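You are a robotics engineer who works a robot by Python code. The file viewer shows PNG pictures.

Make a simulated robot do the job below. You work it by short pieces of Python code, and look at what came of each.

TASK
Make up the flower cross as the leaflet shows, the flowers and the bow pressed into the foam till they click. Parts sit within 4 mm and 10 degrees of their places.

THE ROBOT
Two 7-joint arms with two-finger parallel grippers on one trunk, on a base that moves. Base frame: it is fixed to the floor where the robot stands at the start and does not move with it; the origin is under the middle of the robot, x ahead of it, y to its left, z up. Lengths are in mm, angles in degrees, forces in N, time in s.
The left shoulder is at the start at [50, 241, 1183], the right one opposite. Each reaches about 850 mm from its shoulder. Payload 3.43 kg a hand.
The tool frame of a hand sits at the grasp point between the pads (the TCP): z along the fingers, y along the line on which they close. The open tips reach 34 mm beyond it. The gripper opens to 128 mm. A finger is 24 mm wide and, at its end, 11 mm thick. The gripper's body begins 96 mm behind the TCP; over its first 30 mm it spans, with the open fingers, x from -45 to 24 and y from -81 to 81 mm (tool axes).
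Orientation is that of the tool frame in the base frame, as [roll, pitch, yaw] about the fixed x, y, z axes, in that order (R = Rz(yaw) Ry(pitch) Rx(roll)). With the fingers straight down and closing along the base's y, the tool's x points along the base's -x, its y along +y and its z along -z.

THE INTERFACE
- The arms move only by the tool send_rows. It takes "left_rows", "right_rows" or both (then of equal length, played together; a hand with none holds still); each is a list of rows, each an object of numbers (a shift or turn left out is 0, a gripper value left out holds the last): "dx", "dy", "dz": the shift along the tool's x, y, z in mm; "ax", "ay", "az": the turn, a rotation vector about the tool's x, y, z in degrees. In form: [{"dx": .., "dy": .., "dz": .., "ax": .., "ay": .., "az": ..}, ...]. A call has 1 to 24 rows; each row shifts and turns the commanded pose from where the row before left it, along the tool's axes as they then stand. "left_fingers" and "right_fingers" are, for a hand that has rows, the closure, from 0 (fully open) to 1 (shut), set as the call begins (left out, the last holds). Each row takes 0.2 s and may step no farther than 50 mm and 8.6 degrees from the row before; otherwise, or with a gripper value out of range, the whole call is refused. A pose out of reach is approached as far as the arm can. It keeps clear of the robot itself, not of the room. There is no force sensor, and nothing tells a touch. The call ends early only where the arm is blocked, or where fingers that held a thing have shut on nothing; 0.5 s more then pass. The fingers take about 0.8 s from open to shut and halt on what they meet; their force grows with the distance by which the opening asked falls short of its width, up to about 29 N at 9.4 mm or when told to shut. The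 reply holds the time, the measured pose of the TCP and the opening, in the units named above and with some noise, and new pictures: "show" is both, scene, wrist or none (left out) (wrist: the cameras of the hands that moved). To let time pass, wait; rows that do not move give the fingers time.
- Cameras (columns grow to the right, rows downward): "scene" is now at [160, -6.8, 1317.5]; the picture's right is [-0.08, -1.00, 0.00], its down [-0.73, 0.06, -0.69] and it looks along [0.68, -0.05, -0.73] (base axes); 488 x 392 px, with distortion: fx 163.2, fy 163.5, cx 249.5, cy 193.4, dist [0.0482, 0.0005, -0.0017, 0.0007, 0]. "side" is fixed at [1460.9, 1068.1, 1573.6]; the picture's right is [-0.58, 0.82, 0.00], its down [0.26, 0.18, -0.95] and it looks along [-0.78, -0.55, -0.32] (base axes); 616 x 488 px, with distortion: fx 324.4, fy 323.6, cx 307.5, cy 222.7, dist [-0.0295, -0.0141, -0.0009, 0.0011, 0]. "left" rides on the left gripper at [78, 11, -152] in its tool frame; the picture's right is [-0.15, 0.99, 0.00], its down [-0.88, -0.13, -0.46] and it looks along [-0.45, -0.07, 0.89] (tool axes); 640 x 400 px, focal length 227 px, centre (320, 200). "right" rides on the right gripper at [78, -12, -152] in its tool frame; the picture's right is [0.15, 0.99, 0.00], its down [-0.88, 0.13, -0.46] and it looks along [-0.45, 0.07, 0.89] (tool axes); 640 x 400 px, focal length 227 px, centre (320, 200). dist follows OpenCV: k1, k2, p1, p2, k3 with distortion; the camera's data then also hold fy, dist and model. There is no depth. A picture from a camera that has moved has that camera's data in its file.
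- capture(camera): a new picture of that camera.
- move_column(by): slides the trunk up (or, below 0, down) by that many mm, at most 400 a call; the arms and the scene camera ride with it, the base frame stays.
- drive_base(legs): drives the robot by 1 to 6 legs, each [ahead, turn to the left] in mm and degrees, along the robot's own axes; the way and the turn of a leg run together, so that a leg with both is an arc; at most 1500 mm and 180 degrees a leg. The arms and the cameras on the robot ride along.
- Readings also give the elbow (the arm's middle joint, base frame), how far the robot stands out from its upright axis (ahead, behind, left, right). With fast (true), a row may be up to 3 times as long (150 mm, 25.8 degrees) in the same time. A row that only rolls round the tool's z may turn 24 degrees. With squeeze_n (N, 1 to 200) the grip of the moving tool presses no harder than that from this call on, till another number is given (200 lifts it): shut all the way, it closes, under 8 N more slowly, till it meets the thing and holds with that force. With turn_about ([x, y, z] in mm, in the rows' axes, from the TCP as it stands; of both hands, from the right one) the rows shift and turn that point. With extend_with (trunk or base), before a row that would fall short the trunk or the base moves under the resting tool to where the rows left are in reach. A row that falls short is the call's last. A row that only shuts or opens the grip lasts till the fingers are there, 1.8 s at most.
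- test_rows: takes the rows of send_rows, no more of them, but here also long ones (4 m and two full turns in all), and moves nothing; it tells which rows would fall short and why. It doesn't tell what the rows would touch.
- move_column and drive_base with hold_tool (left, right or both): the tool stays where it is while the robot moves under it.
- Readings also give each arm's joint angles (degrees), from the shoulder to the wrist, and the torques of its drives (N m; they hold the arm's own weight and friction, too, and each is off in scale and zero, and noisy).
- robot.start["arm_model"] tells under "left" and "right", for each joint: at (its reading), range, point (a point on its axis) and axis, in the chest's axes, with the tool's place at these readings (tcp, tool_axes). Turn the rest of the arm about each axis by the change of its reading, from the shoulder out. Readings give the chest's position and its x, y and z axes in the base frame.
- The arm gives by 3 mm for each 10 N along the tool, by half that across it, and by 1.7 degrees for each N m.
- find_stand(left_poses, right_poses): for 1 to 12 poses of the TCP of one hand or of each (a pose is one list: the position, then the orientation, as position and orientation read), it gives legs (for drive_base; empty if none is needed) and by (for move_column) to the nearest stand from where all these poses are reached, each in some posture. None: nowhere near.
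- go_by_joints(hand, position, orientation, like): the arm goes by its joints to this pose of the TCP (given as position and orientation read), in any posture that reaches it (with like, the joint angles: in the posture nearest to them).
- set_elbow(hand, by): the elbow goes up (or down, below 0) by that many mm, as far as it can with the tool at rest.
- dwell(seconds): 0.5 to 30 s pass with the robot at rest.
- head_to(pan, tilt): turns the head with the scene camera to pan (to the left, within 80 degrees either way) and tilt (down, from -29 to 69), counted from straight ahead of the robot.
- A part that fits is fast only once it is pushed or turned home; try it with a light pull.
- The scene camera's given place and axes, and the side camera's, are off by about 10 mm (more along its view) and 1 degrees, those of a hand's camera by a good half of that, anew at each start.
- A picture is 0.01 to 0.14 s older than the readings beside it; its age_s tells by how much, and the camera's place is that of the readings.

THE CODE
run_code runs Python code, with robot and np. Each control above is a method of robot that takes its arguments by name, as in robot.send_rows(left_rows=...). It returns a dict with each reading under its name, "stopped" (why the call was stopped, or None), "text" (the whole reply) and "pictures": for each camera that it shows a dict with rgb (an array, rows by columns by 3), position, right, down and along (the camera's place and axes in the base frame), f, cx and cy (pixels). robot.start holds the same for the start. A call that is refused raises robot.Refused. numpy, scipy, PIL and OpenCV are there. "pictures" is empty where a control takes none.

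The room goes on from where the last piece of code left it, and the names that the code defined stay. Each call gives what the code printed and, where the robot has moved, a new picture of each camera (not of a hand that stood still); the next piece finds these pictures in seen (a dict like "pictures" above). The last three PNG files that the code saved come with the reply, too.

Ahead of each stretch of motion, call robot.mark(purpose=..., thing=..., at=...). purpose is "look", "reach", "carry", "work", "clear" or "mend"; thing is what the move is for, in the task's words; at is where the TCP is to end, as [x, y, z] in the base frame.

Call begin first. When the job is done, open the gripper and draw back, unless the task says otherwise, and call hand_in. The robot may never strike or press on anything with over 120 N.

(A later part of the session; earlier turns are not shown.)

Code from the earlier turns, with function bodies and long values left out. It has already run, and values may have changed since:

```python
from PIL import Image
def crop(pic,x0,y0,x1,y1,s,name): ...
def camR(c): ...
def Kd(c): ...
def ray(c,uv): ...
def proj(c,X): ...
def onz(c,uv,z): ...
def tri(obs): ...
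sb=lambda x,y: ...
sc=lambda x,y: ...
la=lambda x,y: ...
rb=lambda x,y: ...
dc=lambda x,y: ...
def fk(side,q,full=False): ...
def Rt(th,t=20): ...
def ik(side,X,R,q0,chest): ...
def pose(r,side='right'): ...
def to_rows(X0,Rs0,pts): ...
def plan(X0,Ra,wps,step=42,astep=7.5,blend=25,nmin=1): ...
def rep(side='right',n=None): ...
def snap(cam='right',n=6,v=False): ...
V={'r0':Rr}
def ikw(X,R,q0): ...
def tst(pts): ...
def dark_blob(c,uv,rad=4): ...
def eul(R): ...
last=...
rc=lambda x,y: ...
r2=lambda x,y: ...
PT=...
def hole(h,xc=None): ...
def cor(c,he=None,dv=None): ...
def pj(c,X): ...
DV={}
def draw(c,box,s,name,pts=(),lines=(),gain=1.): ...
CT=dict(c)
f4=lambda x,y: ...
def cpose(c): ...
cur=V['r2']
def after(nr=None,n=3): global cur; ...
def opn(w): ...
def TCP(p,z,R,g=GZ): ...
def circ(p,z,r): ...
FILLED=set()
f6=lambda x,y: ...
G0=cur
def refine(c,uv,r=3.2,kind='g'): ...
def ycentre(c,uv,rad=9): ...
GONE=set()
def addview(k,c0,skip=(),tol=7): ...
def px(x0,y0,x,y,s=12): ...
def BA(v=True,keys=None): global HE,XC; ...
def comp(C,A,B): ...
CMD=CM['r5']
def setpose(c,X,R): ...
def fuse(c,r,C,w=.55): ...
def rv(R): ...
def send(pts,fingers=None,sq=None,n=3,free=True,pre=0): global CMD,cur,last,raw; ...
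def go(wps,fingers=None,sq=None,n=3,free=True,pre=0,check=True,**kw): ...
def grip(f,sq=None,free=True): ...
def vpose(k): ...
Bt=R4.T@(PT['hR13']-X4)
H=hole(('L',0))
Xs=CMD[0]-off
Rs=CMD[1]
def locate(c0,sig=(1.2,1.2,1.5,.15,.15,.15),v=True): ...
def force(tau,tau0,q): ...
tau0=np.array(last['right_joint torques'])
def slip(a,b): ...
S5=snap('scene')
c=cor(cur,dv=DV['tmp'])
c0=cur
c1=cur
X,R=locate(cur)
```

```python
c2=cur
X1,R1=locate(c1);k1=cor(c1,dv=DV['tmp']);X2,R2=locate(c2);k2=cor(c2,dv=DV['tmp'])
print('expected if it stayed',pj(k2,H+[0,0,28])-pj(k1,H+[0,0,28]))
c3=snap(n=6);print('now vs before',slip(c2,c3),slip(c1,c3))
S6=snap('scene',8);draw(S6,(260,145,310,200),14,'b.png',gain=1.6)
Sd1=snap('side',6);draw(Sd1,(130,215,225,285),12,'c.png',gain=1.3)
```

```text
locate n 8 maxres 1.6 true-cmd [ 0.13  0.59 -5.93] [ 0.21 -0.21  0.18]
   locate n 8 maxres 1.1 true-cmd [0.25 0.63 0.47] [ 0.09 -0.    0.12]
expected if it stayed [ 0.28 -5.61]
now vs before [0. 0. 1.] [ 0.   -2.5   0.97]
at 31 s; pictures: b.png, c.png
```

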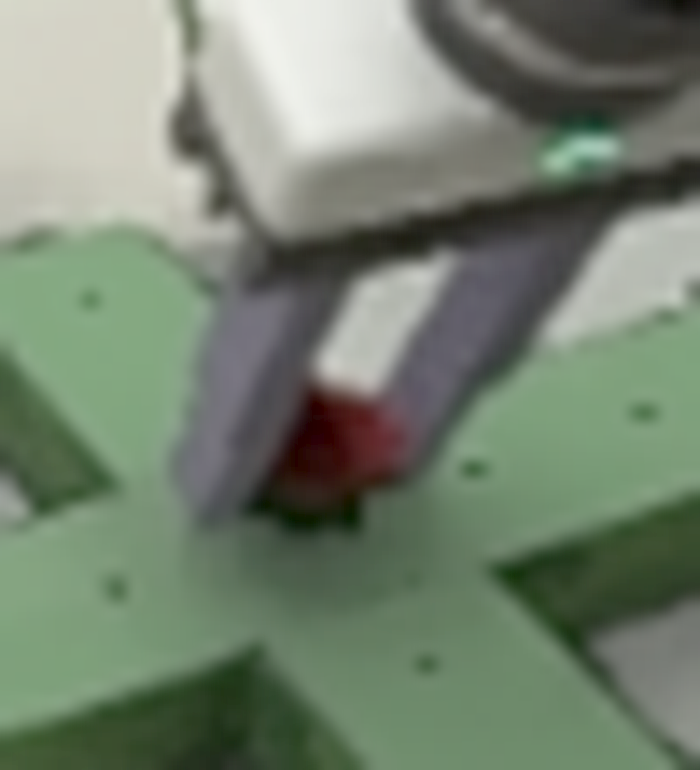

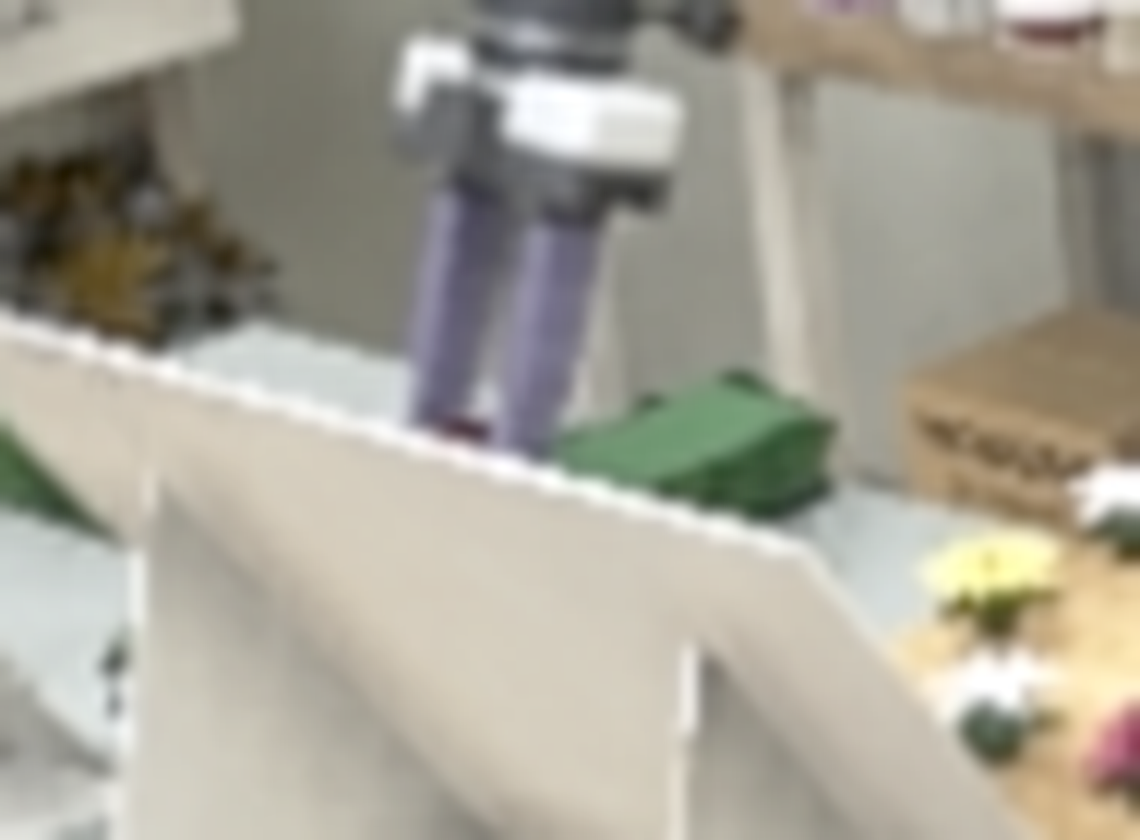

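```python
robot.mark(purpose='work',thing='lift the red flower clear and press it home again',at=Xs.round().tolist())
go([(Xs+[0,0,48],Rs)],step=15,fingers=1.0,sq=200,pre=2,n=5)
X,R=locate(cur);print('collar - hole',X+R@Bt-H);c0=cur
print('slip px',slip(V['r6'],cur))
off=X+R@Bt-H;Xs=np.r_[(CMD[0]-off)[:2],Xs[2]]
go([(Xs+[0,0,11],Rs)],step=12,free=False)
tau0=np.array(last['right_joint torques'])
LOG=[]
def meas():
    X,R=locate(cur,v=False);o=X+R@Bt-H;F=force(last['right_joint torques'],tau0,last['right_joint angles']);s=slip(c0,cur)
    LOG.append((CMD[0][2]-Xs[2],*o,*F,s[1]));return o,F,s
meas()
for z in (8,6,4,2,0,-2,-5):
    send([(Xs+[0,0,z],Rs)],free=False);meas()
print(np.array(LOG))
Image.fromarray(np.hstack([draw(c,(270,115,380,225),6,None,gain=1.4) for c in (c0,cur)])).save('a.png')
k=cor(V['r3'],dv=DV['r3']);ZB=PT['hR13'][2]
draw(V['r3'],(425,230,480,275),18,'b.png',lines=[pj(k,circ(PT['Y20'],ZB,8))],gain=1.8)
```

```text
t 33.0 rows 6 cmd [ 648.78 -327.32  992.25] read-cmd [0.12 0.82 0.35] [0.68 1.99 1.22] [ 0.19 -0.1   0.17] w 46.6 tau [5.99, 0.12, 6.48, 0.38, -0.43, 0.14, -0.03]
   locate n 9 maxres 1.0 true-cmd [0.59 1.03 0.57] [ 0.1  -0.05  0.07]
collar - hole [ 0.6   0.87 48.33]
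slip px [ 0.   -2.25  0.98]
t 34.5 rows 6 cmd [ 648.17 -328.19  955.25] read-cmd [ 1.53 -0.01  0.85] [-0.41  1.57  1.59] [ 0.19 -0.3   0.07] w 46.6 tau [4.99, 2.52, 5.9, -0.15, -0.48, -0.4, -0.11]
t 35.1 rows 1 cmd [ 648.17 -328.19  952.25] read-cmd [ 0.63 -0.01  1.15] [-0.27  1.14  0.66] [ 0.28 -0.3   0.1 ] w 46.6 tau [4.56, 2.51, 5.75, -0.28, -0.61, -0.48, -0.1]
t 35.7 rows 1 cmd [ 648.17 -328.19  950.25] read-cmd [0.43 0.99 0.95] [ 0.51  1.45 -0.61] [0.28 0.   0.1 ] w 46.6 tau [4.86, 2.5, 5.83, -1.0, -0.93, -0.51, -0.09]
t 36.2 rows 1 cmd [ 648.17 -328.19  948.25] read-cmd [0.63 0.29 1.05] [ 0.21  0.85 -0.18] [ 0.28 -0.1   0.1 ] w 46.6 tau [4.67, 3.18, 5.81, -0.18, -0.74, -0.54, -0.08]
t 36.8 rows 1 cmd [ 648.17 -328.19  946.25] read-cmd [ 0.33 -0.31  1.05] [0.19 1.84 0.99] [ 0.09 -0.4   0.23] w 46.6 tau [4.0, 3.29, 5.03, -0.49, -0.41, -1.09, -0.13]
t 37.1 rows 1 cmd [ 648.17 -328.19  944.25] read-cmd [ 0.33 -0.11  2.95] [0.19 1.94 2.8 ] [ 0.09 -0.4   0.23] w 46.6 tau [2.83, 2.84, 3.99, -1.41, -0.64, -0.88, -0.08]
t 37.5 rows 1 cmd [ 648.17 -328.19  942.25] read-cmd [ 0.23 -0.11  4.95] [0.08 2.06 4.8 ] [ 0.  -0.5  0.2] w 46.6 tau [1.6, 3.18, 2.65, -0.29, -0.19, -1.05, 0.01]
t 37.9 rows 1 cmd [ 648.17 -328.19  939.25] read-cmd [0.13 0.09 7.85] [0.13 1.02 7.14] [-0.09 -0.7   0.17] w 46.6 tau [-0.05, 2.56, 0.95, -0.37, 0.05, -0.88, 0.02]
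[[ 11.    -0.15  -0.37  11.42   0.     0.     0.     0.  ]
 [  8.    -0.15  -0.43   8.31   0.48  -0.18  -1.02   0.  ]
 [  6.     0.18  -0.49   5.98   2.49  -0.71  -1.73   0.  ]
 [  4.     0.02  -0.4    4.13  -0.64  -1.09   0.24   0.  ]
 [  2.     0.07   0.22   3.    -1.18  -1.74  -1.3    0.  ]
 [  0.     0.14   0.44   2.84   2.59  -1.72  -6.7    0.  ]
 [ -2.     0.15   0.44   2.81  -0.95  -1.58  -7.68   0.  ]
 [ -5.     0.1    0.47   2.83   0.57  -0.78 -13.29   0.  ]]
at 38 s; pictures: scene, right, side, a.png, b.png
```

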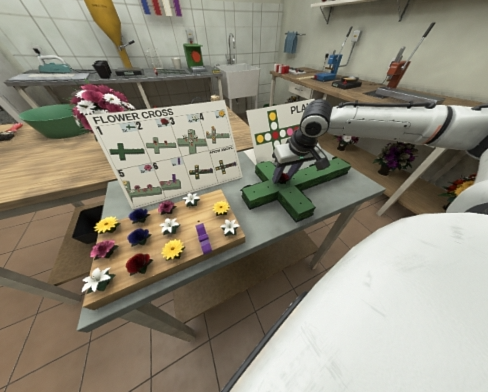

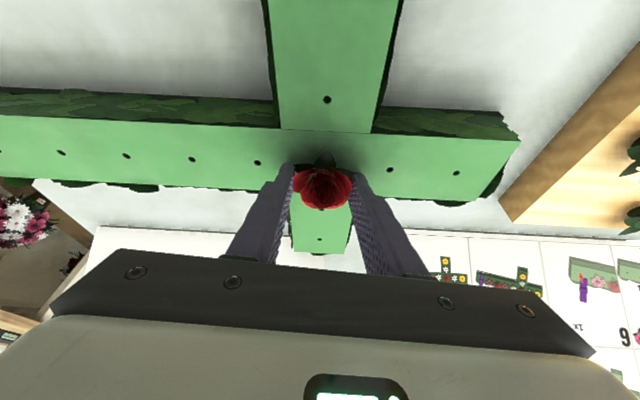

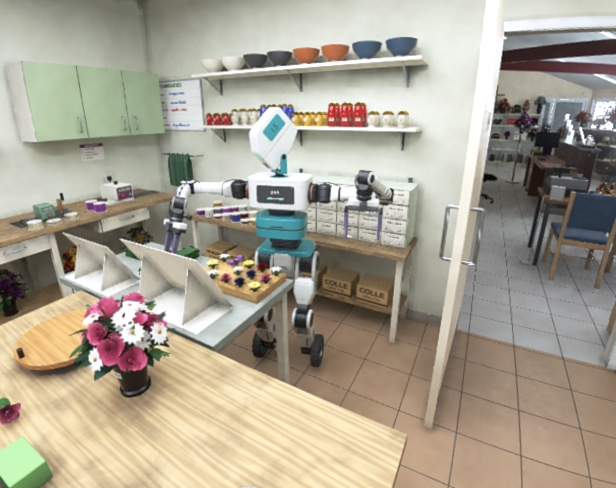

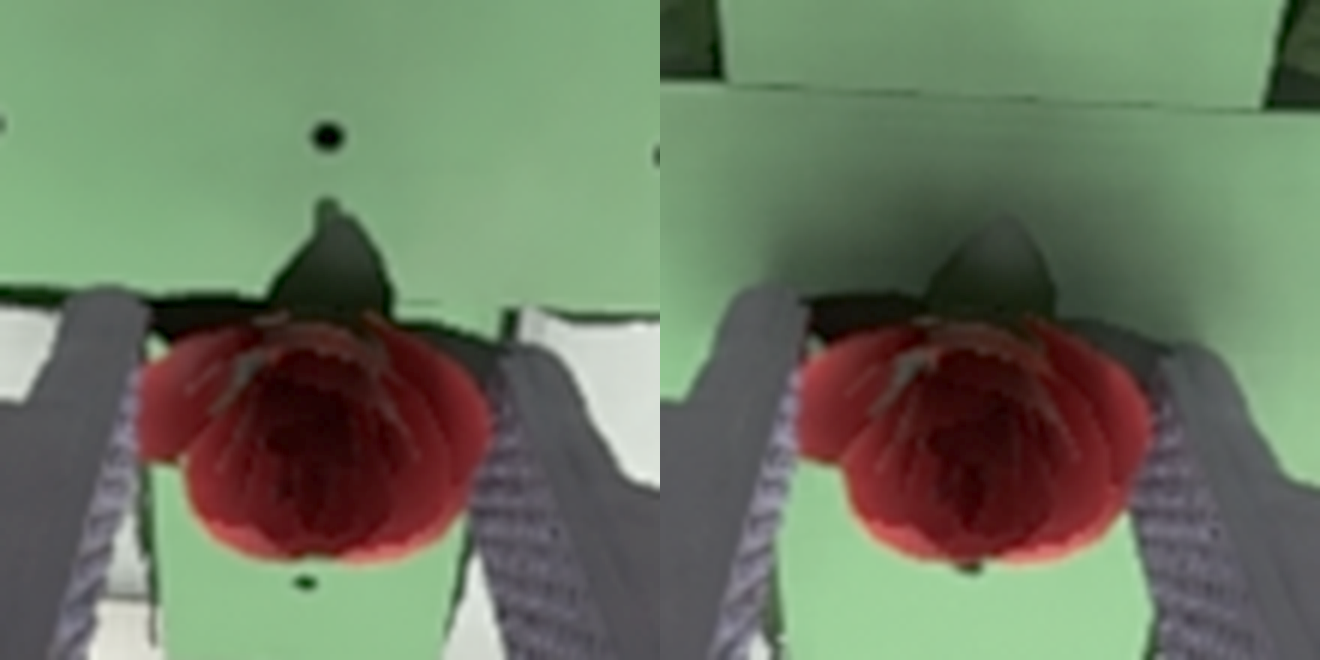

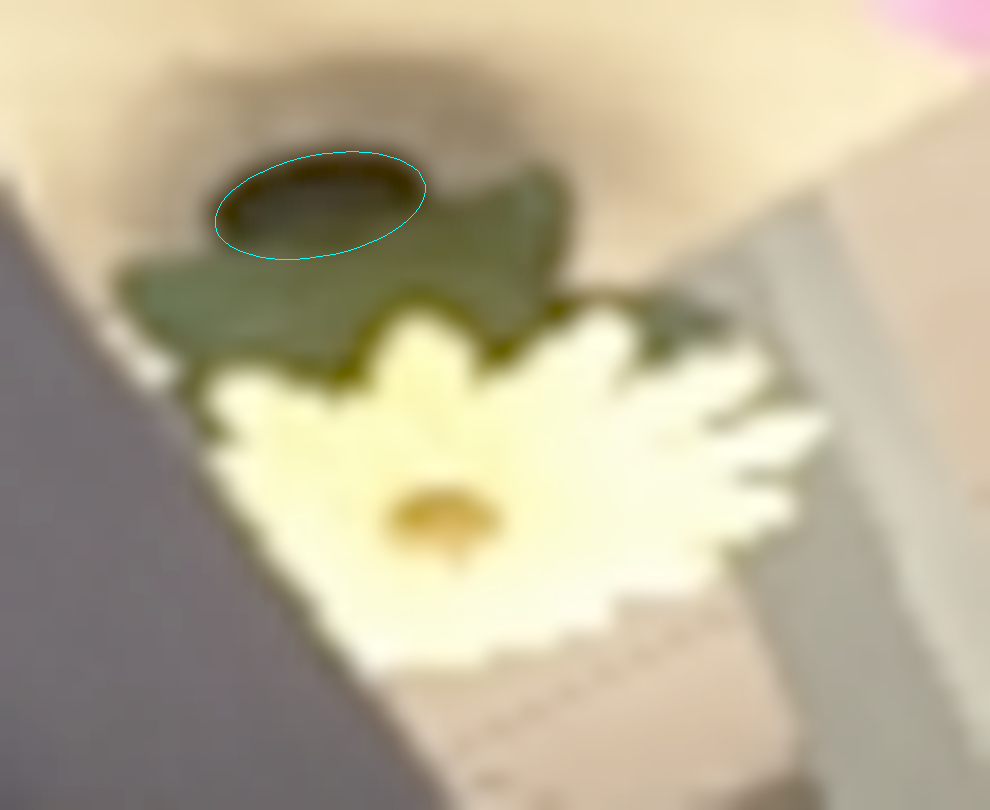

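```python
Xs[1]+=0.9
for z in (-10,-14,-18):
    send([(Xs+[0,0,z],Rs)],free=False);o,F,s=meas()
    if abs(s[1])>2:break
print(np.array(LOG[-4:]))
```

```text
t 38.3 rows 1 cmd [ 648.17 -327.29  934.25] read-cmd [-0.07 -0.81 12.75] [ 0.29  1.48 11.74] [-0.09 -1.    0.16] w 46.6 tau [-2.84, 0.83, -1.99, 0.43, 0.97, -0.76, 0.05]
t 38.8 rows 1 cmd [ 648.17 -327.29  930.25] read-cmd [-0.37  0.69 16.65] [-0.62  1.37 16.56] [ 0.  -1.5  0.1] w 47.1 tau [-4.72, 0.33, -3.77, 0.43, 1.24, -0.9, 0.04]
t 39.4 rows 1 cmd [ 648.17 -327.29  926.25] read-cmd [ 1.63  0.89 16.35] [-0.06  2.31 15.15] [ 0.09 -1.6   0.14] w 47.2 tau [-4.85, -0.55, -4.05, -0.17, 1.37, -0.89, -0.03]
[[ -5.     0.1    0.47   2.83   0.57  -0.78 -13.29   0.  ]
 [-10.     0.18   0.51   2.75   1.     2.09 -21.82   0.  ]
 [-14.     0.57   0.61   2.08   1.71   2.55 -27.17   0.5 ]
 [-18.     0.94   0.61  -2.17   4.13   3.32 -29.71   4.25]]
at 39 s; pictures: scene, right, side
```

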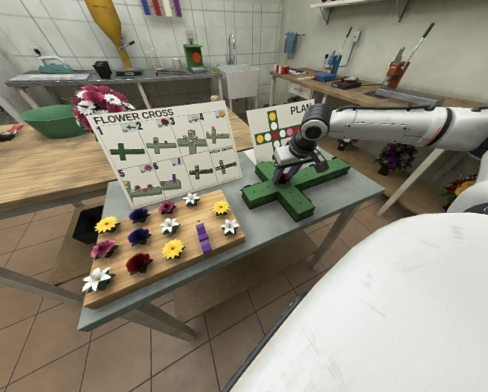

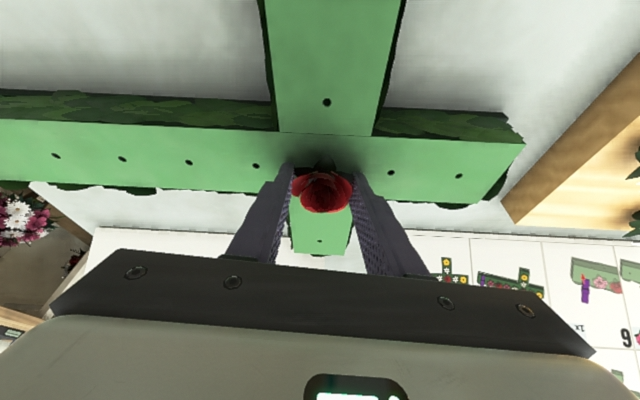

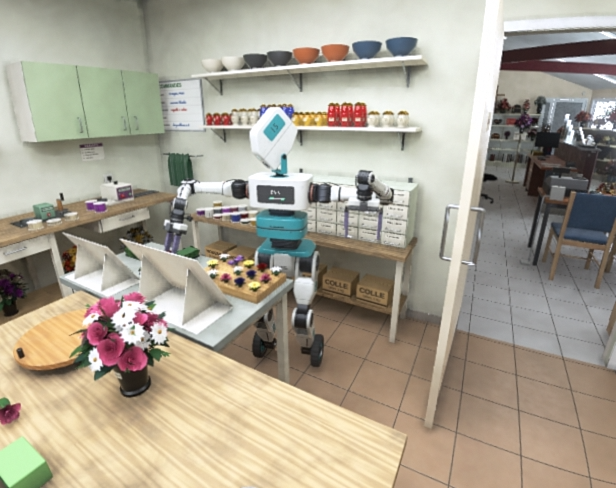

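```python
robot.mark(purpose='work',thing='light pull on the red flower',at=Xs.round().tolist())
n0=len(LOG)
go([(Xs+[0.6,0,-3],Rs)],step=9,free=False);meas()
for z in (-1.8,-0.8,0.2,1.2):
    send([(Xs+[0.6,0,z],Rs)],free=False);o,F,s=meas()
    if o[2]>-1.5:break
print(np.array(LOG[n0:]))
```

```text
t 40.2 rows 2 cmd [ 648.77 -327.29  941.25] read-cmd [1.33 0.89 0.95] [-0.5   1.47  0.74] [ 0.09 -0.5   0.03] w 46.5 tau [4.9, 1.6, 5.99, -0.22, -0.3, -0.06, -0.08]
t 40.5 rows 1 cmd [ 648.77 -327.29  942.45] read-cmd [ 1.33  0.89 -0.25] [-0.48  1.52 -0.44] [ 0.09 -0.5   0.03] w 46.5 tau [6.17, 1.68, 6.89, 0.37, -0.31, -0.21, -0.08]
t 40.9 rows 1 cmd [ 648.77 -327.29  943.45] read-cmd [ 1.33  0.89 -1.25] [-0.51  1.48 -1.46] [ 0.19 -0.4   0.17] w 46.5 tau [7.03, 3.32, 7.64, 0.24, -0.58, -0.41, -0.09]
t 41.3 rows 1 cmd [ 648.77 -327.29  944.45] read-cmd [ 1.33  0.89 -2.25] [-0.34  1.12 -2.63] [ 0.19 -0.3   0.17] w 46.5 tau [7.83, 3.65, 8.4, -0.37, -0.79, -0.41, -0.08]
t 41.8 rows 1 cmd [ 648.77 -327.29  945.45] read-cmd [ 0.33 -1.51 -1.05] [-1.35  0.91 -1.79] [ 0.09 -0.1   0.03] w 46.5 tau [6.14, 1.93, 6.64, -0.13, -0.58, -0.25, -0.07]
[[-3.    0.51  0.6  -2.76  1.74  1.45 -1.59  4.75]
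 [-1.8   0.53  0.61 -2.78 -0.27  1.71  2.53  4.75]
 [-0.8   0.5   0.61 -2.79 -2.47 -0.68  6.85  4.75]
 [ 0.2   0.48  0.63 -2.78 -1.48 -1.47  8.39  4.75]
 [ 1.2   0.09 -0.15  0.78  0.88  0.96  1.61  4.75]]
at 42 s; pictures: scene, right, side
```

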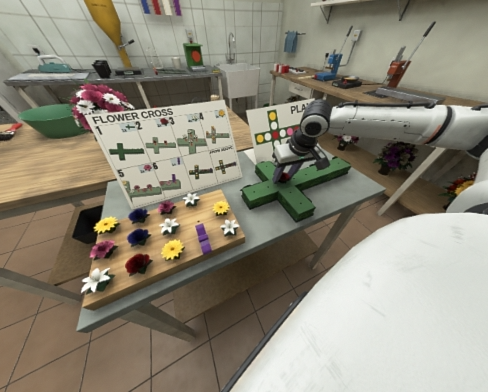

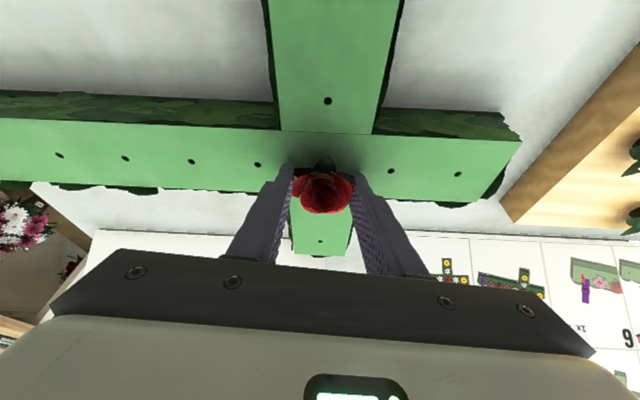

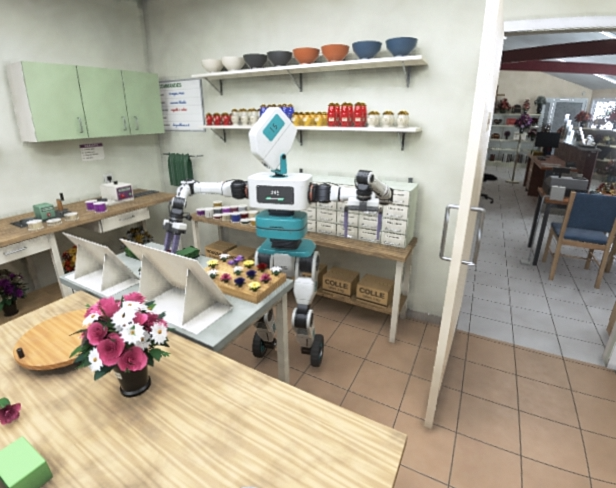

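```python
robot.mark(purpose='work',thing='lift the red flower clear and press it home again',at=Xs.round().tolist())
n0=len(LOG)
go([(Xs+[0.6,0,38],Rs)],step=15);o,F,s=meas();print(o)
Xs[:2]=CMD[0][:2]-(o[:2]-[0.3,0.55])*0.6
go([(Xs+[0,0,-11],Rs)],step=10,free=False);o1,F,s=meas()
robot.mark(purpose='work',thing='light pull on the red flower',at=Xs.round().tolist())
if o1[2]<0:
    go([(Xs+[0,0,o1[2]+1.5],Rs)],step=5,free=False);meas()
print(np.array(LOG[n0:]))
```

```text
t 42.9 rows 4 cmd [ 648.77 -327.29  982.25] read-cmd [-0.67 -0.01 -0.35] [ 0.5   0.79 -0.76] [-0.  -0.   0.1] w 46.5 tau [6.0, 0.75, 6.65, 0.06, -0.36, 0.12, -0.06]
[-0.91 -0.39 37.59]
t 44.6 rows 7 cmd [ 649.5  -326.73  933.25] read-cmd [-0.4  -0.07  9.25] [0.03 1.79 8.45] [ 0.09 -0.4   0.03] w 46.5 tau [0.34, 0.05, 1.74, -0.63, 0.0, 0.26, -0.11]
t 45.3 rows 2 cmd [ 649.5  -326.73  942.97] read-cmd [-0.3  -0.07 -0.47] [-1.09  1.04 -1.18] [ 0.19 -0.3   0.17] w 46.5 tau [6.79, 2.18, 7.74, -0.28, -0.88, 0.4, -0.11]
[[ 38.    -0.91  -0.39  37.59   2.17   3.01   0.34   4.75]
 [-11.     0.45   0.62  -2.78   6.1    2.96 -16.44   4.75]
 [ -1.28   0.41   0.61  -2.75   2.07   0.97   3.25   4.75]]
at 45 s; pictures: scene, right, side
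```

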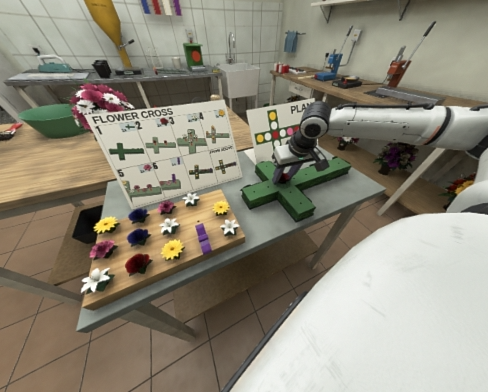

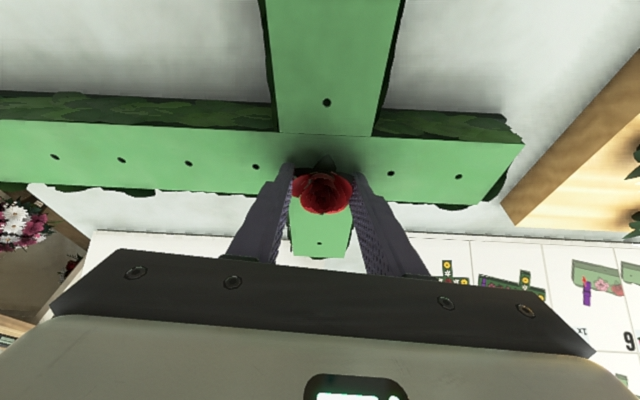

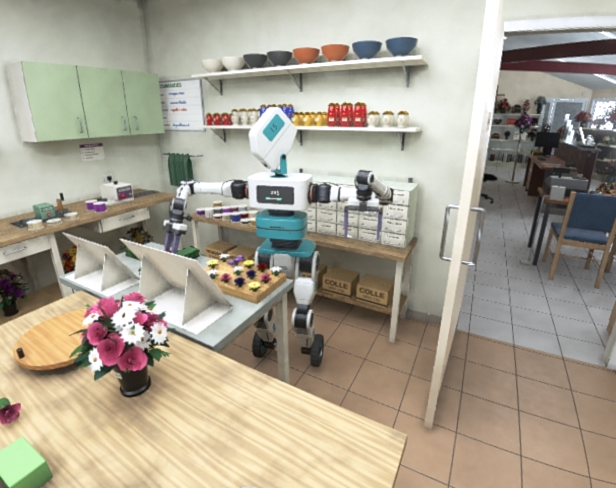

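```python
def gridp(n):
    a=np.radians(BY);f=np.array([np.cos(a),np.sin(a),0]);l=np.array([-np.sin(a),np.cos(a),0])
    return PT['hR13']+(int(n[1])-1)*PF*f+(3-int(n[2]))*PLt*l
BY,PF,PLt=6.43,78.1,76.1
NAME={'R':'red flower','W':'white flower','Y':'yellow flower','P':'pink flower','B':'bow'}
B0=np.array([7.2,0.1,43.])
def release(n,h,w=62):
    global c0
    robot.mark(purpose='clear',thing=NAME[n[0]],at=np.r_[CMD[0][:2],1005].round().tolist())
    ca=cur;Xa,Ra=locate(ca,v=False);ka=cor(ca,dv=DV['tmp'])
    grip(opn(w));Xb,Rb=locate(cur,v=False);kb=cor(cur,dv=DV['tmp']);Hh=hole(h)+[0,0,28]
    print('   on release hand moved',Xb-Xa,'flower px',slip(ca,cur),'expected if fast',pj(kb,Hh)-pj(ka,Hh))
    FILLED.add(h)
def reach(n,th,B=B0,fingers=None):
    R=Rt(th);p=gridp(n);X=p-R@B
    robot.mark(purpose='reach',thing=NAME[n[0]],at=X.round().tolist())
    go([(np.r_[CMD[0][:2],1008],CMD[1]),(np.r_[X[:2],1005],R),(X,R)],fingers=fingers)
    Xt,Rr_=locate(cur,sig=(.7,.7,.7,.1,.1,.1));b=Rr_.T@(p-Xt);print('   collar in tool',b)
    k=cor(cur,dv=DV['tmp'])
    draw(cur,(260,110,390,240),6,'a.png',[pj(k,p),pj(k,p+[0,0,29])],[pj(k,circ(p,p[2]+29,24)),pj(k,circ(p,p[2],8))],gain=1.3)
    return b
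release('R13',('L',0))
b=reach('R01',0)
```

```text
t 45.8 rows 1 cmd [ 649.5  -326.73  942.97] read-cmd [-0.2   0.13 -0.27] [-0.65 -0.47  0.24] [ 0.19 -0.3   0.07] w 61.0 tau [6.37, 1.61, 6.85, 0.29, -0.27, 0.04, -0.08]
   on release hand moved [ 1.19 -0.33  0.98] flower px [ 1.   -2.    0.95] expected if fast [ 0.71 -1.92]
t 49.7 rows 17 cmd [480.58 137.26 935.95] read-cmd [ 1.92 -0.06  0.55] [ 0.68  1.04 -0.49] [ 0.19  0.2  -0.13] w 61.0 tau [12.15, 0.27, 6.41, 0.8, -0.45, -0.16, -0.1]
   locate n 5 maxres 3.3 true-cmd [ 0.54  1.41 -0.32] [0.18 0.19 0.1 ]
   collar in tool [ 7.45 -1.45 42.54]
at 50 s; pictures: scene, right, side, a.png
```

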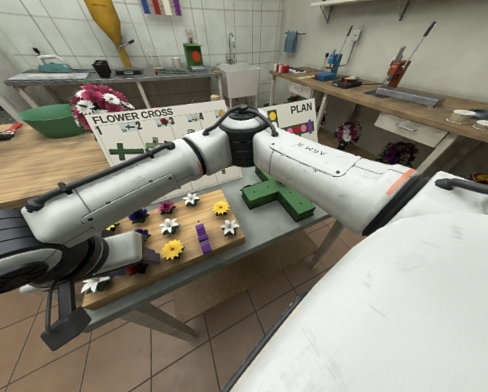

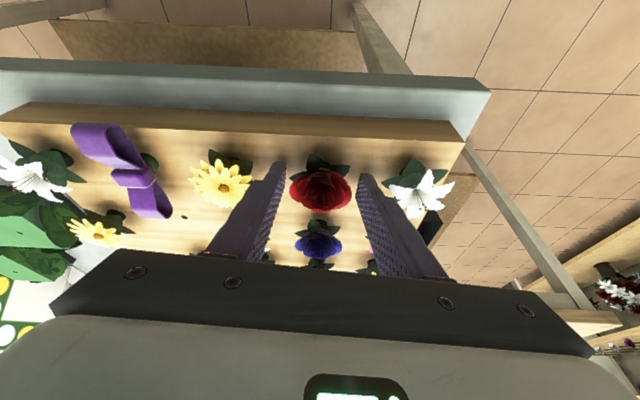

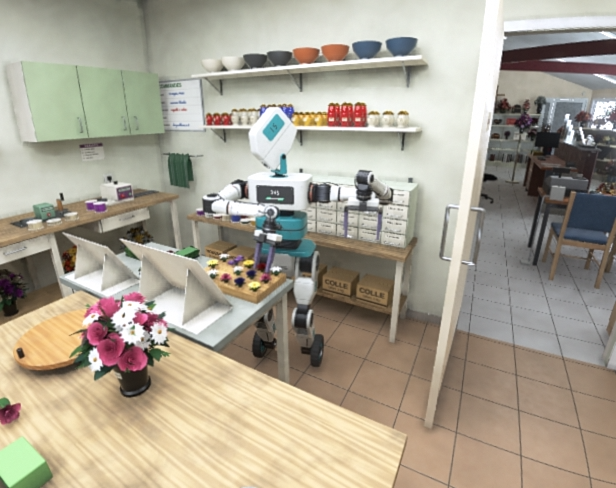

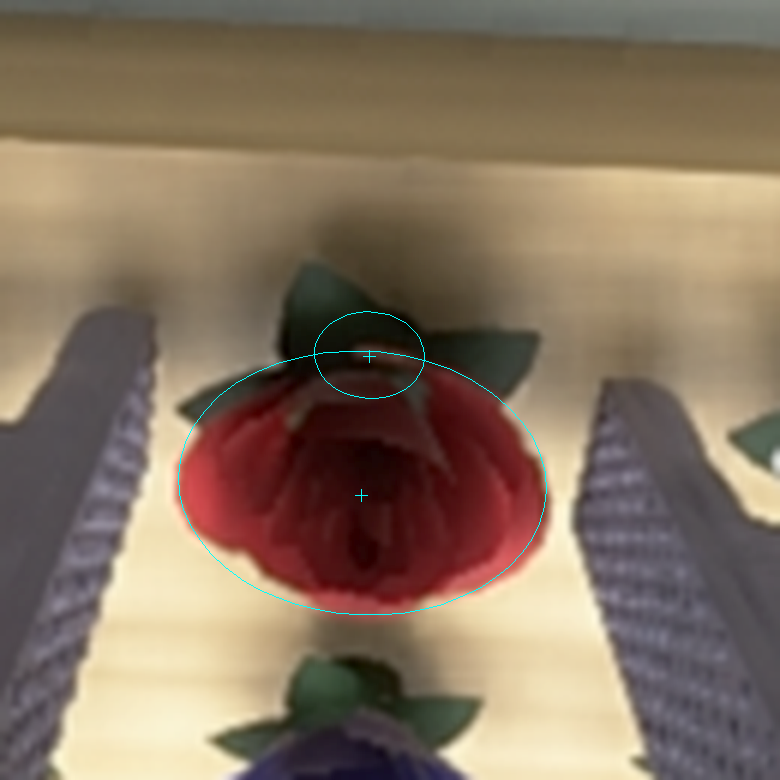

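```python
def take(n,b,h):
    global Bt,G0,Vt
    sh=CMD[1]@np.array([0,b[1]-0.1,0]);sh=sh if np.linalg.norm(sh)>0.5 else sh*0
    ca=cur
    if sh.any():send([(CMD[0]+sh,CMD[1])]*2,1.0)
    else:grip(1.0)
    G0=cur;Xt,Rr_=locate(cur,sig=(.7,.7,.7,.1,.1,.1));Bt=Rr_.T@(gridp(n)-Xt);Vt=Rr_.T@[0,0,1.];print('   collar in tool',Bt,'moved px',slip(ca,cur))
    addview('g'+n,cur,skip=(n,));GONE.add(n)
    robot.mark(purpose='carry',thing=NAME[n[0]]+' to its hole in the cross',at=(hole(h)+[0,0,43]).round().tolist())
take('R01',b,('L',3))
assert 45<last['right_gripper_width']<49
go([(np.r_[CMD[0][:2],1020],CMD[1])],step=30,n=5)
PT['hR01']=gridp('R01');print(PT['hR01'])
print(addview('l_R01',cur),slip(G0,cur));BA()
Xg,Rg=vpose('gR01');Bt=Rg.T@(PT['hR01']-Xg);print(Bt)
k=cor(CT)
draw(cur,(270,100,380,225),7,'a.png',[pj(k,Bt-Vt*d) for d in (0,25.5,35)],gain=1.3)
```

```text
t 51.0 rows 2 cmd [480.58 135.71 935.95] read-cmd [ 1.02  0.19 -0.05] [ 0.74 -0.21 -0.11] [0.28 0.3  0.  ] w 48.4 tau [12.51, -0.44, 6.57, 0.4, -0.39, -0.25, -0.07]
   locate n 5 maxres 2.8 true-cmd [ 0.03  0.25 -0.04] [0.21 0.23 0.17]
   collar in tool [ 7.04  1.22 42.99] moved px [1.25 0.5  0.98]
t 52.2 rows 4 cmd [ 480.58  135.71 1020.  ] read-cmd [ 0.42 -0.71  0.3 ] [ 0.09 -0.33  0.77] [0.28 0.3  0.  ] w 48.4 tau [12.57, 0.09, 6.38, -0.46, -0.48, -0.27, -0.01]
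[488.53 137.36 893.08]
{('L', -2): [-1.4, -0.1], ('L', -1): [-1.8, -0.1], ('A', 1): [-1.7, 0.0], ('A', 2): [-2.1, 0.0], 'Y14': [-1.8, 0.2], 'Y02': [-1.1, 0.4], 'hR13': [-0.7, 0.2], 'hR01': [-0.7, 0.2]} [0.25 0.25 0.98]
tips [ 0.69 -0.51  0.2   1.15 -0.37 -0.45 -0.81  0.25]
r0 10 max 0.41 bNR [ 0.26  0.19  0.43 -0.07  0.06  0.03] tcp [ 344.43 -274.73 1197.51]
r1 13 max 0.38 bNR [ 0.28 -0.5  -0.17 -0.01 -0.04  0.03] tcp [ 511.38 -178.08 1197.63]
r2 8 max 0.33 bNL [-0.19  0.19  0.34  0.   -0.1  -0.03] tcp [ 569.63   -9.58 1060.1 ]
r3 6 max 0.13 Y02 [ 0.01  0.25 -0.64  0.01  0.05 -0.  ] tcp [578.21  -7.01 974.04]
r4 4 max 0.51 Y14 [ 0.1  -0.61 -0.25  0.02  0.01  0.07] tcp [577.77  -8.12 935.66]
r5 9 max 0.27 Y02 [-0.23  0.05  0.   -0.02 -0.09  0.05] tcp [ 577.64   -8.82 1015.41]
r6 9 max 0.07 ('L', -1) [-0.16  0.26  0.19  0.01 -0.06 -0.03] tcp [ 648.49 -326.33  985.87]
gR01 5 max 0.29 Y14 [-0.06 -0.06  0.19  0.04  0.11 -0.04] tcp [480.92 135.64 936.1 ]
l_R01 8 max 0.35 ('A', 2) [-0.    0.13 -0.13  0.03  0.1  -0.07] tcp [ 480.7   135.6  1020.11]
HE [-2.07  1.59  6.6   0.33  0.47  0.27  0.13] [0.42 0.5  0.99 0.08 0.06 0.07 0.18]
XC [ 654.6  -326.5   902.31    6.38   58.03] [0.83 0.6  0.94 0.09 0.1 ]
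{'Y14': array([591.4 , -80.53, 922.88]), 'Y02': array([497.13,  61.72, 922.62]), 'bNR': array([ 485.45, -126.2 ,  893.01]), 'bFR': array([ 704.85, -101.5 ,  893.13]), 'bNL': array([444.9 , 242.26, 893.04]), 'hR13': array([583.22,  -5.25, 893.02]), 'Y20': array([635.01, 229.51, 922.75]), 'hR01': array([488.42, 137.08, 893.05])}
[ 7.39  1.01 43.01]
at 52 s; pictures: scene, right, side, a.png
```

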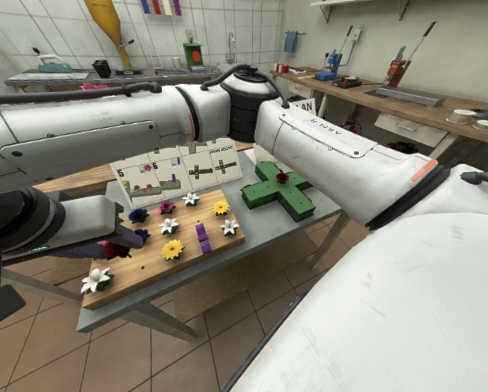

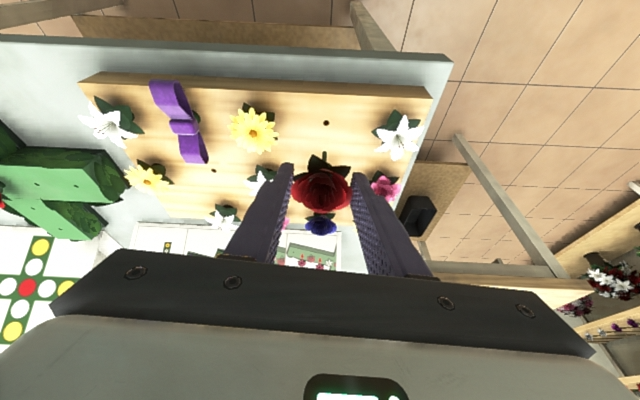

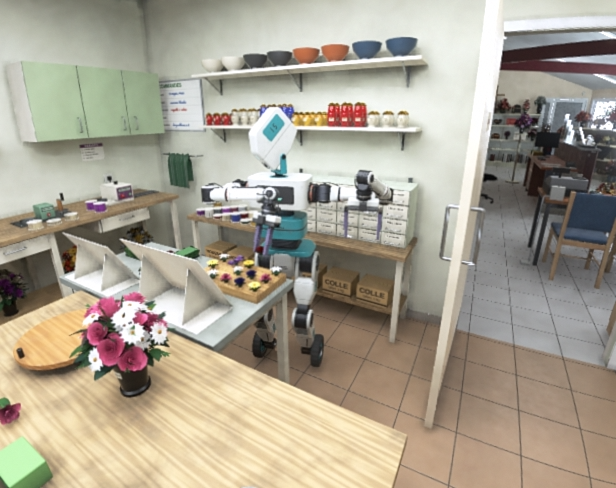

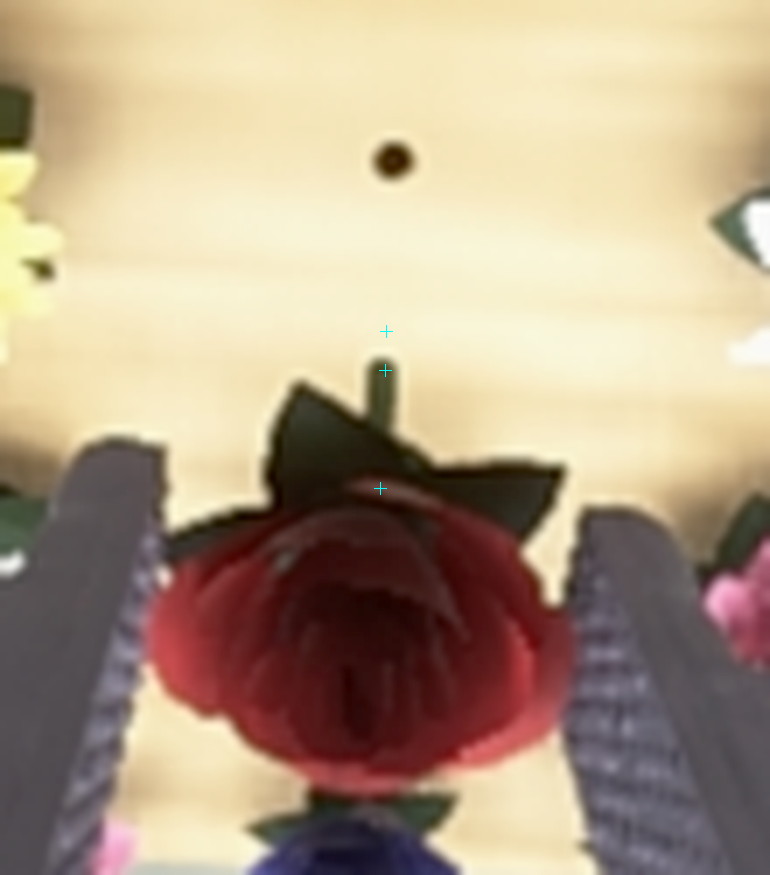

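```python
PL=25.5
def tip_from_px(uv):
    o,v=ray(cor(CT),uv);d=(Bt-PL*Vt)@Vt
    return o+v*(d-o@Vt)/(v@Vt)
def hover(h,th,lift=True,hz=42,t=20,zt=1024):
    global H,Xh,Rh
    R=Rt(th,t);H=hole(h);X=H+[0,0,hz]-R@Bt
    w=[(np.r_[CMD[0][:2],zt],CMD[1])] if lift else []
    go(w+[(np.r_[X[:2],zt],R),(X,R)],n=5)
    Xh,Rh=locate(cur,sig=(.8,.8,.8,.1,.1,.1));addview('h%s%d'%h,cur)
    print('   collar - hole',Xh+Rh@Bt-H,'lean',np.degrees(Rh@Vt)[:2],'slip',slip(G0,cur))
    k=cor(cur,dv=DV['tmp'])
    a=draw(cur,(300,128,350,178),14,None,[pj(k,H),pj(cor(CT),Bt-PL*Vt)],gain=1.2);b=draw(cur,(255,100,395,240),5,None,gain=1.2)
    Image.fromarray(np.hstack([a,b])).save('a.png')
    print('   predicted tip at',(pj(cor(CT),Bt-PL*Vt)+.5-[300,128])*14)
def press(n,tip=None,over=8,pull=1.4):
    global Xs,Rs,tau0,c0,LOG,Bt
    if tip is not None:
        Bn=tip_from_px((300+tip[0]/14-.5,128+tip[1]/14-.5))+PL*Vt;print('   tip correction',Bn-Bt);Bt=Bn
    Xs=CMD[0]-(Xh+Rh@Bt-H);Rs=CMD[1];c0=cur;LOG=[];tau0=np.array(last['right_joint torques'])
    go([(Xs+[0,0,16],Rs)],step=10,free=False);o,F,s=meas()
    if o[2]>18 or abs(s[1])>1.5:print(np.array(LOG));return False
    robot.mark(purpose='work',thing='press the %s into the foam till it clicks'%NAME[n[0]],at=Xs.round().tolist())
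    go([(Xs+[0,0,-over],Rs)],step=8,free=False);o1,F,s=meas()
    if abs(o1[2])>1.5:print(np.array(LOG));return False
    robot.mark(purpose='work',thing='light pull on the '+NAME[n[0]],at=Xs.round().tolist())
    z=o1[2]+pull
    send([(Xs+[0,0,v],Rs) for v in (-over+(z+over)*.45,z-1.2,z)],free=False);o2,F,s=meas()
    print(np.array(LOG));ok=abs(o2[2]-o1[2])<0.25;print('HOLDS' if ok else 'NOT FAST');return ok
Bt=tip_from_px((270+381/7-.5,100+370/7-.5))+PL*Vt;print(Bt)
hover(('L',3),-15,lift=False)
```

```text
[ 7.27  0.54 43.05]
t 56.4 rows 19 cmd [ 666.2  -498.01  987.25] read-cmd [ 1.5   0.11 -0.15] [2.27 1.28 0.22] [-0.04  0.22 -0.33] w 48.4 tau [4.0, -1.28, 7.06, 0.84, -0.21, 0.21, -0.06]
   locate n 9 maxres 1.1 true-cmd [ 1.12  0.69 -0.47] [ 0.05  0.12 -0.29]
   collar - hole [ 1.02  0.69 41.51] lean [-0.04  0.22] slip [0.25 0.   0.96]
   predicted tip at [342. 348.]
at 56 s; pictures: scene, right, side, a.png
```

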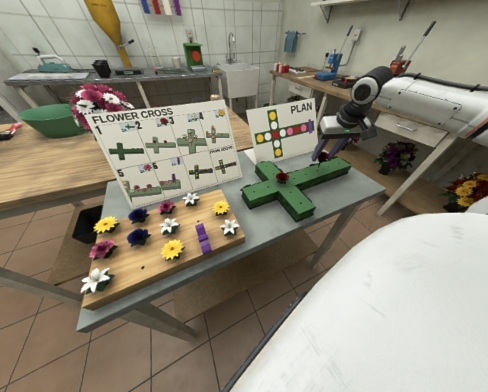

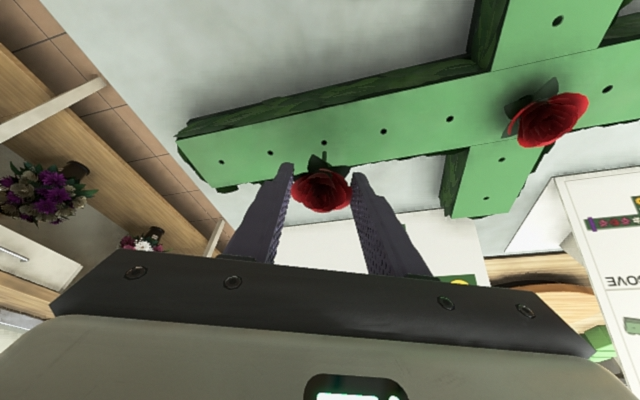

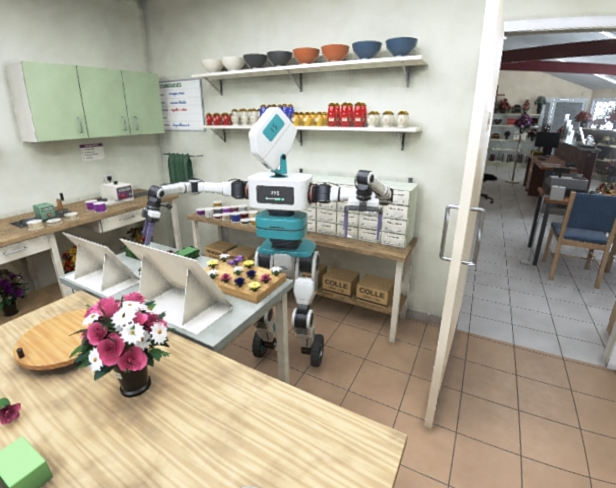

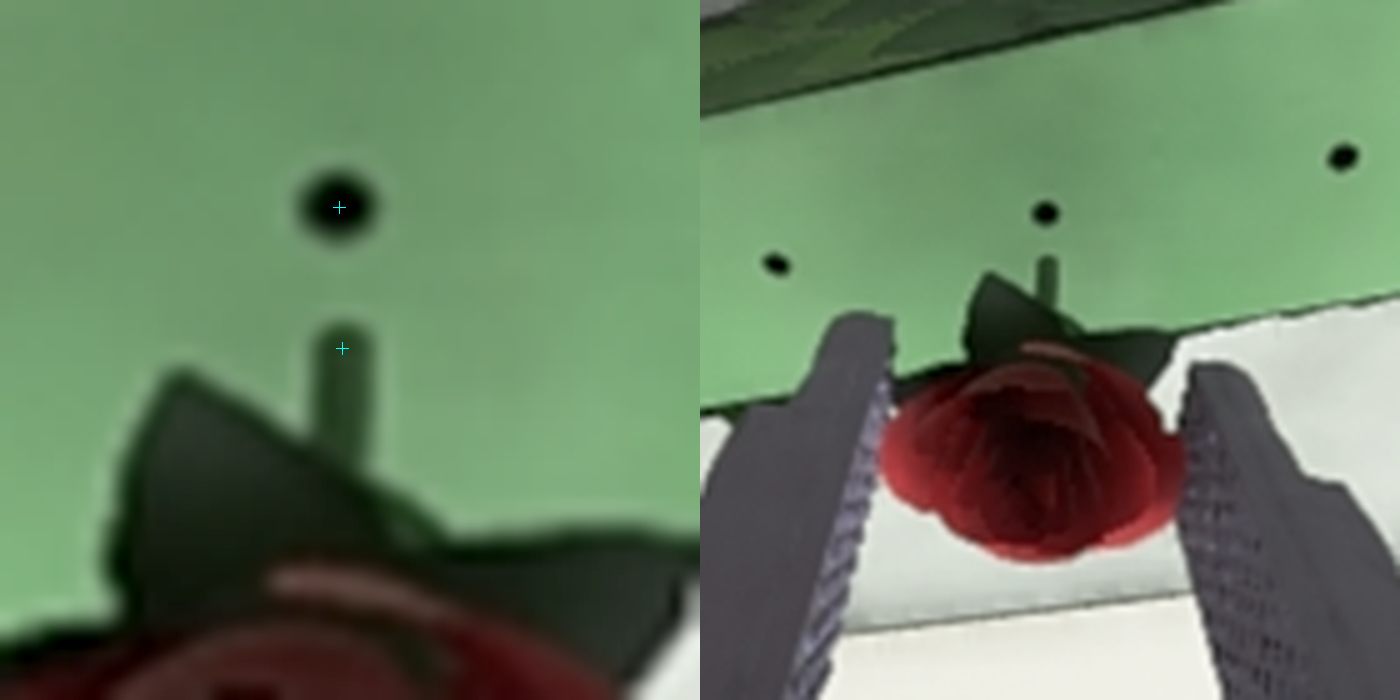

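```python
ok=press('R01')
```

```text
t 57.6 rows 4 cmd [ 665.18 -498.7   961.74] read-cmd [ 0.92 -0.9   0.86] [ 1.59 -0.36  0.11] [ 0.05  0.19 -0.3 ] w 48.4 tau [3.21, -1.25, 6.64, 0.5, -0.47, -0.11, -0.04]
t 58.7 rows 4 cmd [ 665.18 -498.7   937.74] read-cmd [0.72 0.3  7.36] [1.39 1.15 7.89] [-0.05 -0.19 -0.2 ] w 48.4 tau [-0.33, 0.1, 2.03, -0.03, 0.31, -1.18, -0.03]
t 59.4 rows 3 cmd [ 665.18 -498.7   946.55] read-cmd [ 0.72  0.3  -1.35] [-0.5   1.83 -0.71] [-0.12 -0.07 -0.03] w 48.4 tau [3.39, 1.35, 7.37, 0.62, -0.24, -0.8, -0.04]
[[ 16.     0.05  -0.9   16.53   0.55  -0.71  -1.85   0.  ]
 [ -8.     0.71   0.07  -0.59  -1.44  -1.91 -11.57   0.  ]
 [  0.81   0.55   0.07  -0.55  -6.7   -1.97   4.67   0.  ]]
HOLDS
at 60 s; pictures: scene, right, side
```

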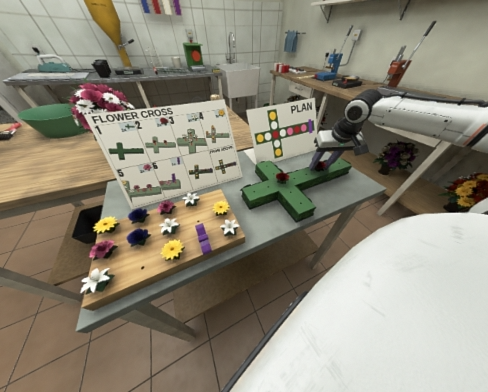

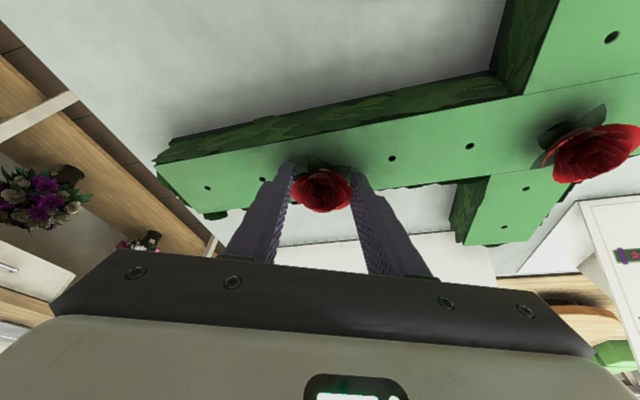

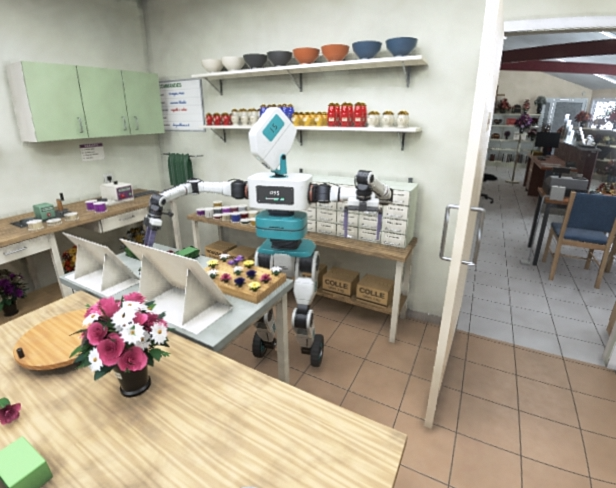

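```python
release('R01',('L',3))
B0=np.array([7.2,0.4,43.])
b=reach('W23',-12,B0)
```

```text
t 60.5 rows 1 cmd [ 665.18 -498.7   946.55] read-cmd [-1.08 -0.8   0.65] [ 0.15 -0.53 -0.15] [ 0.09 -0.02 -0.27] w 62.2 tau [4.24, -1.31, 7.08, 0.28, -0.25, 0.23, -0.07]
   on release hand moved [-1.37 -1.3   2.2 ] flower px [ 2.5  -0.75  0.98] expected if fast [ 1.88 -0.81]
t 64.6 rows 18 cmd [652.98   4.75 935.88] read-cmd [ 0.72 -0.25 -0.08] [ 0.23  0.78 -0.8 ] [-0.2  -0.06 -0.37] w 62.2 tau [13.6, -0.21, 6.92, 0.25, -0.42, -0.06, -0.11]
   locate n 6 maxres 1.4 true-cmd [ 0.41  0.63 -0.15] [-0.04 -0.05 -0.21]
   collar in tool [ 7.44 -0.25 42.76]
at 65 s; pictures: scene, right, side, a.png
```

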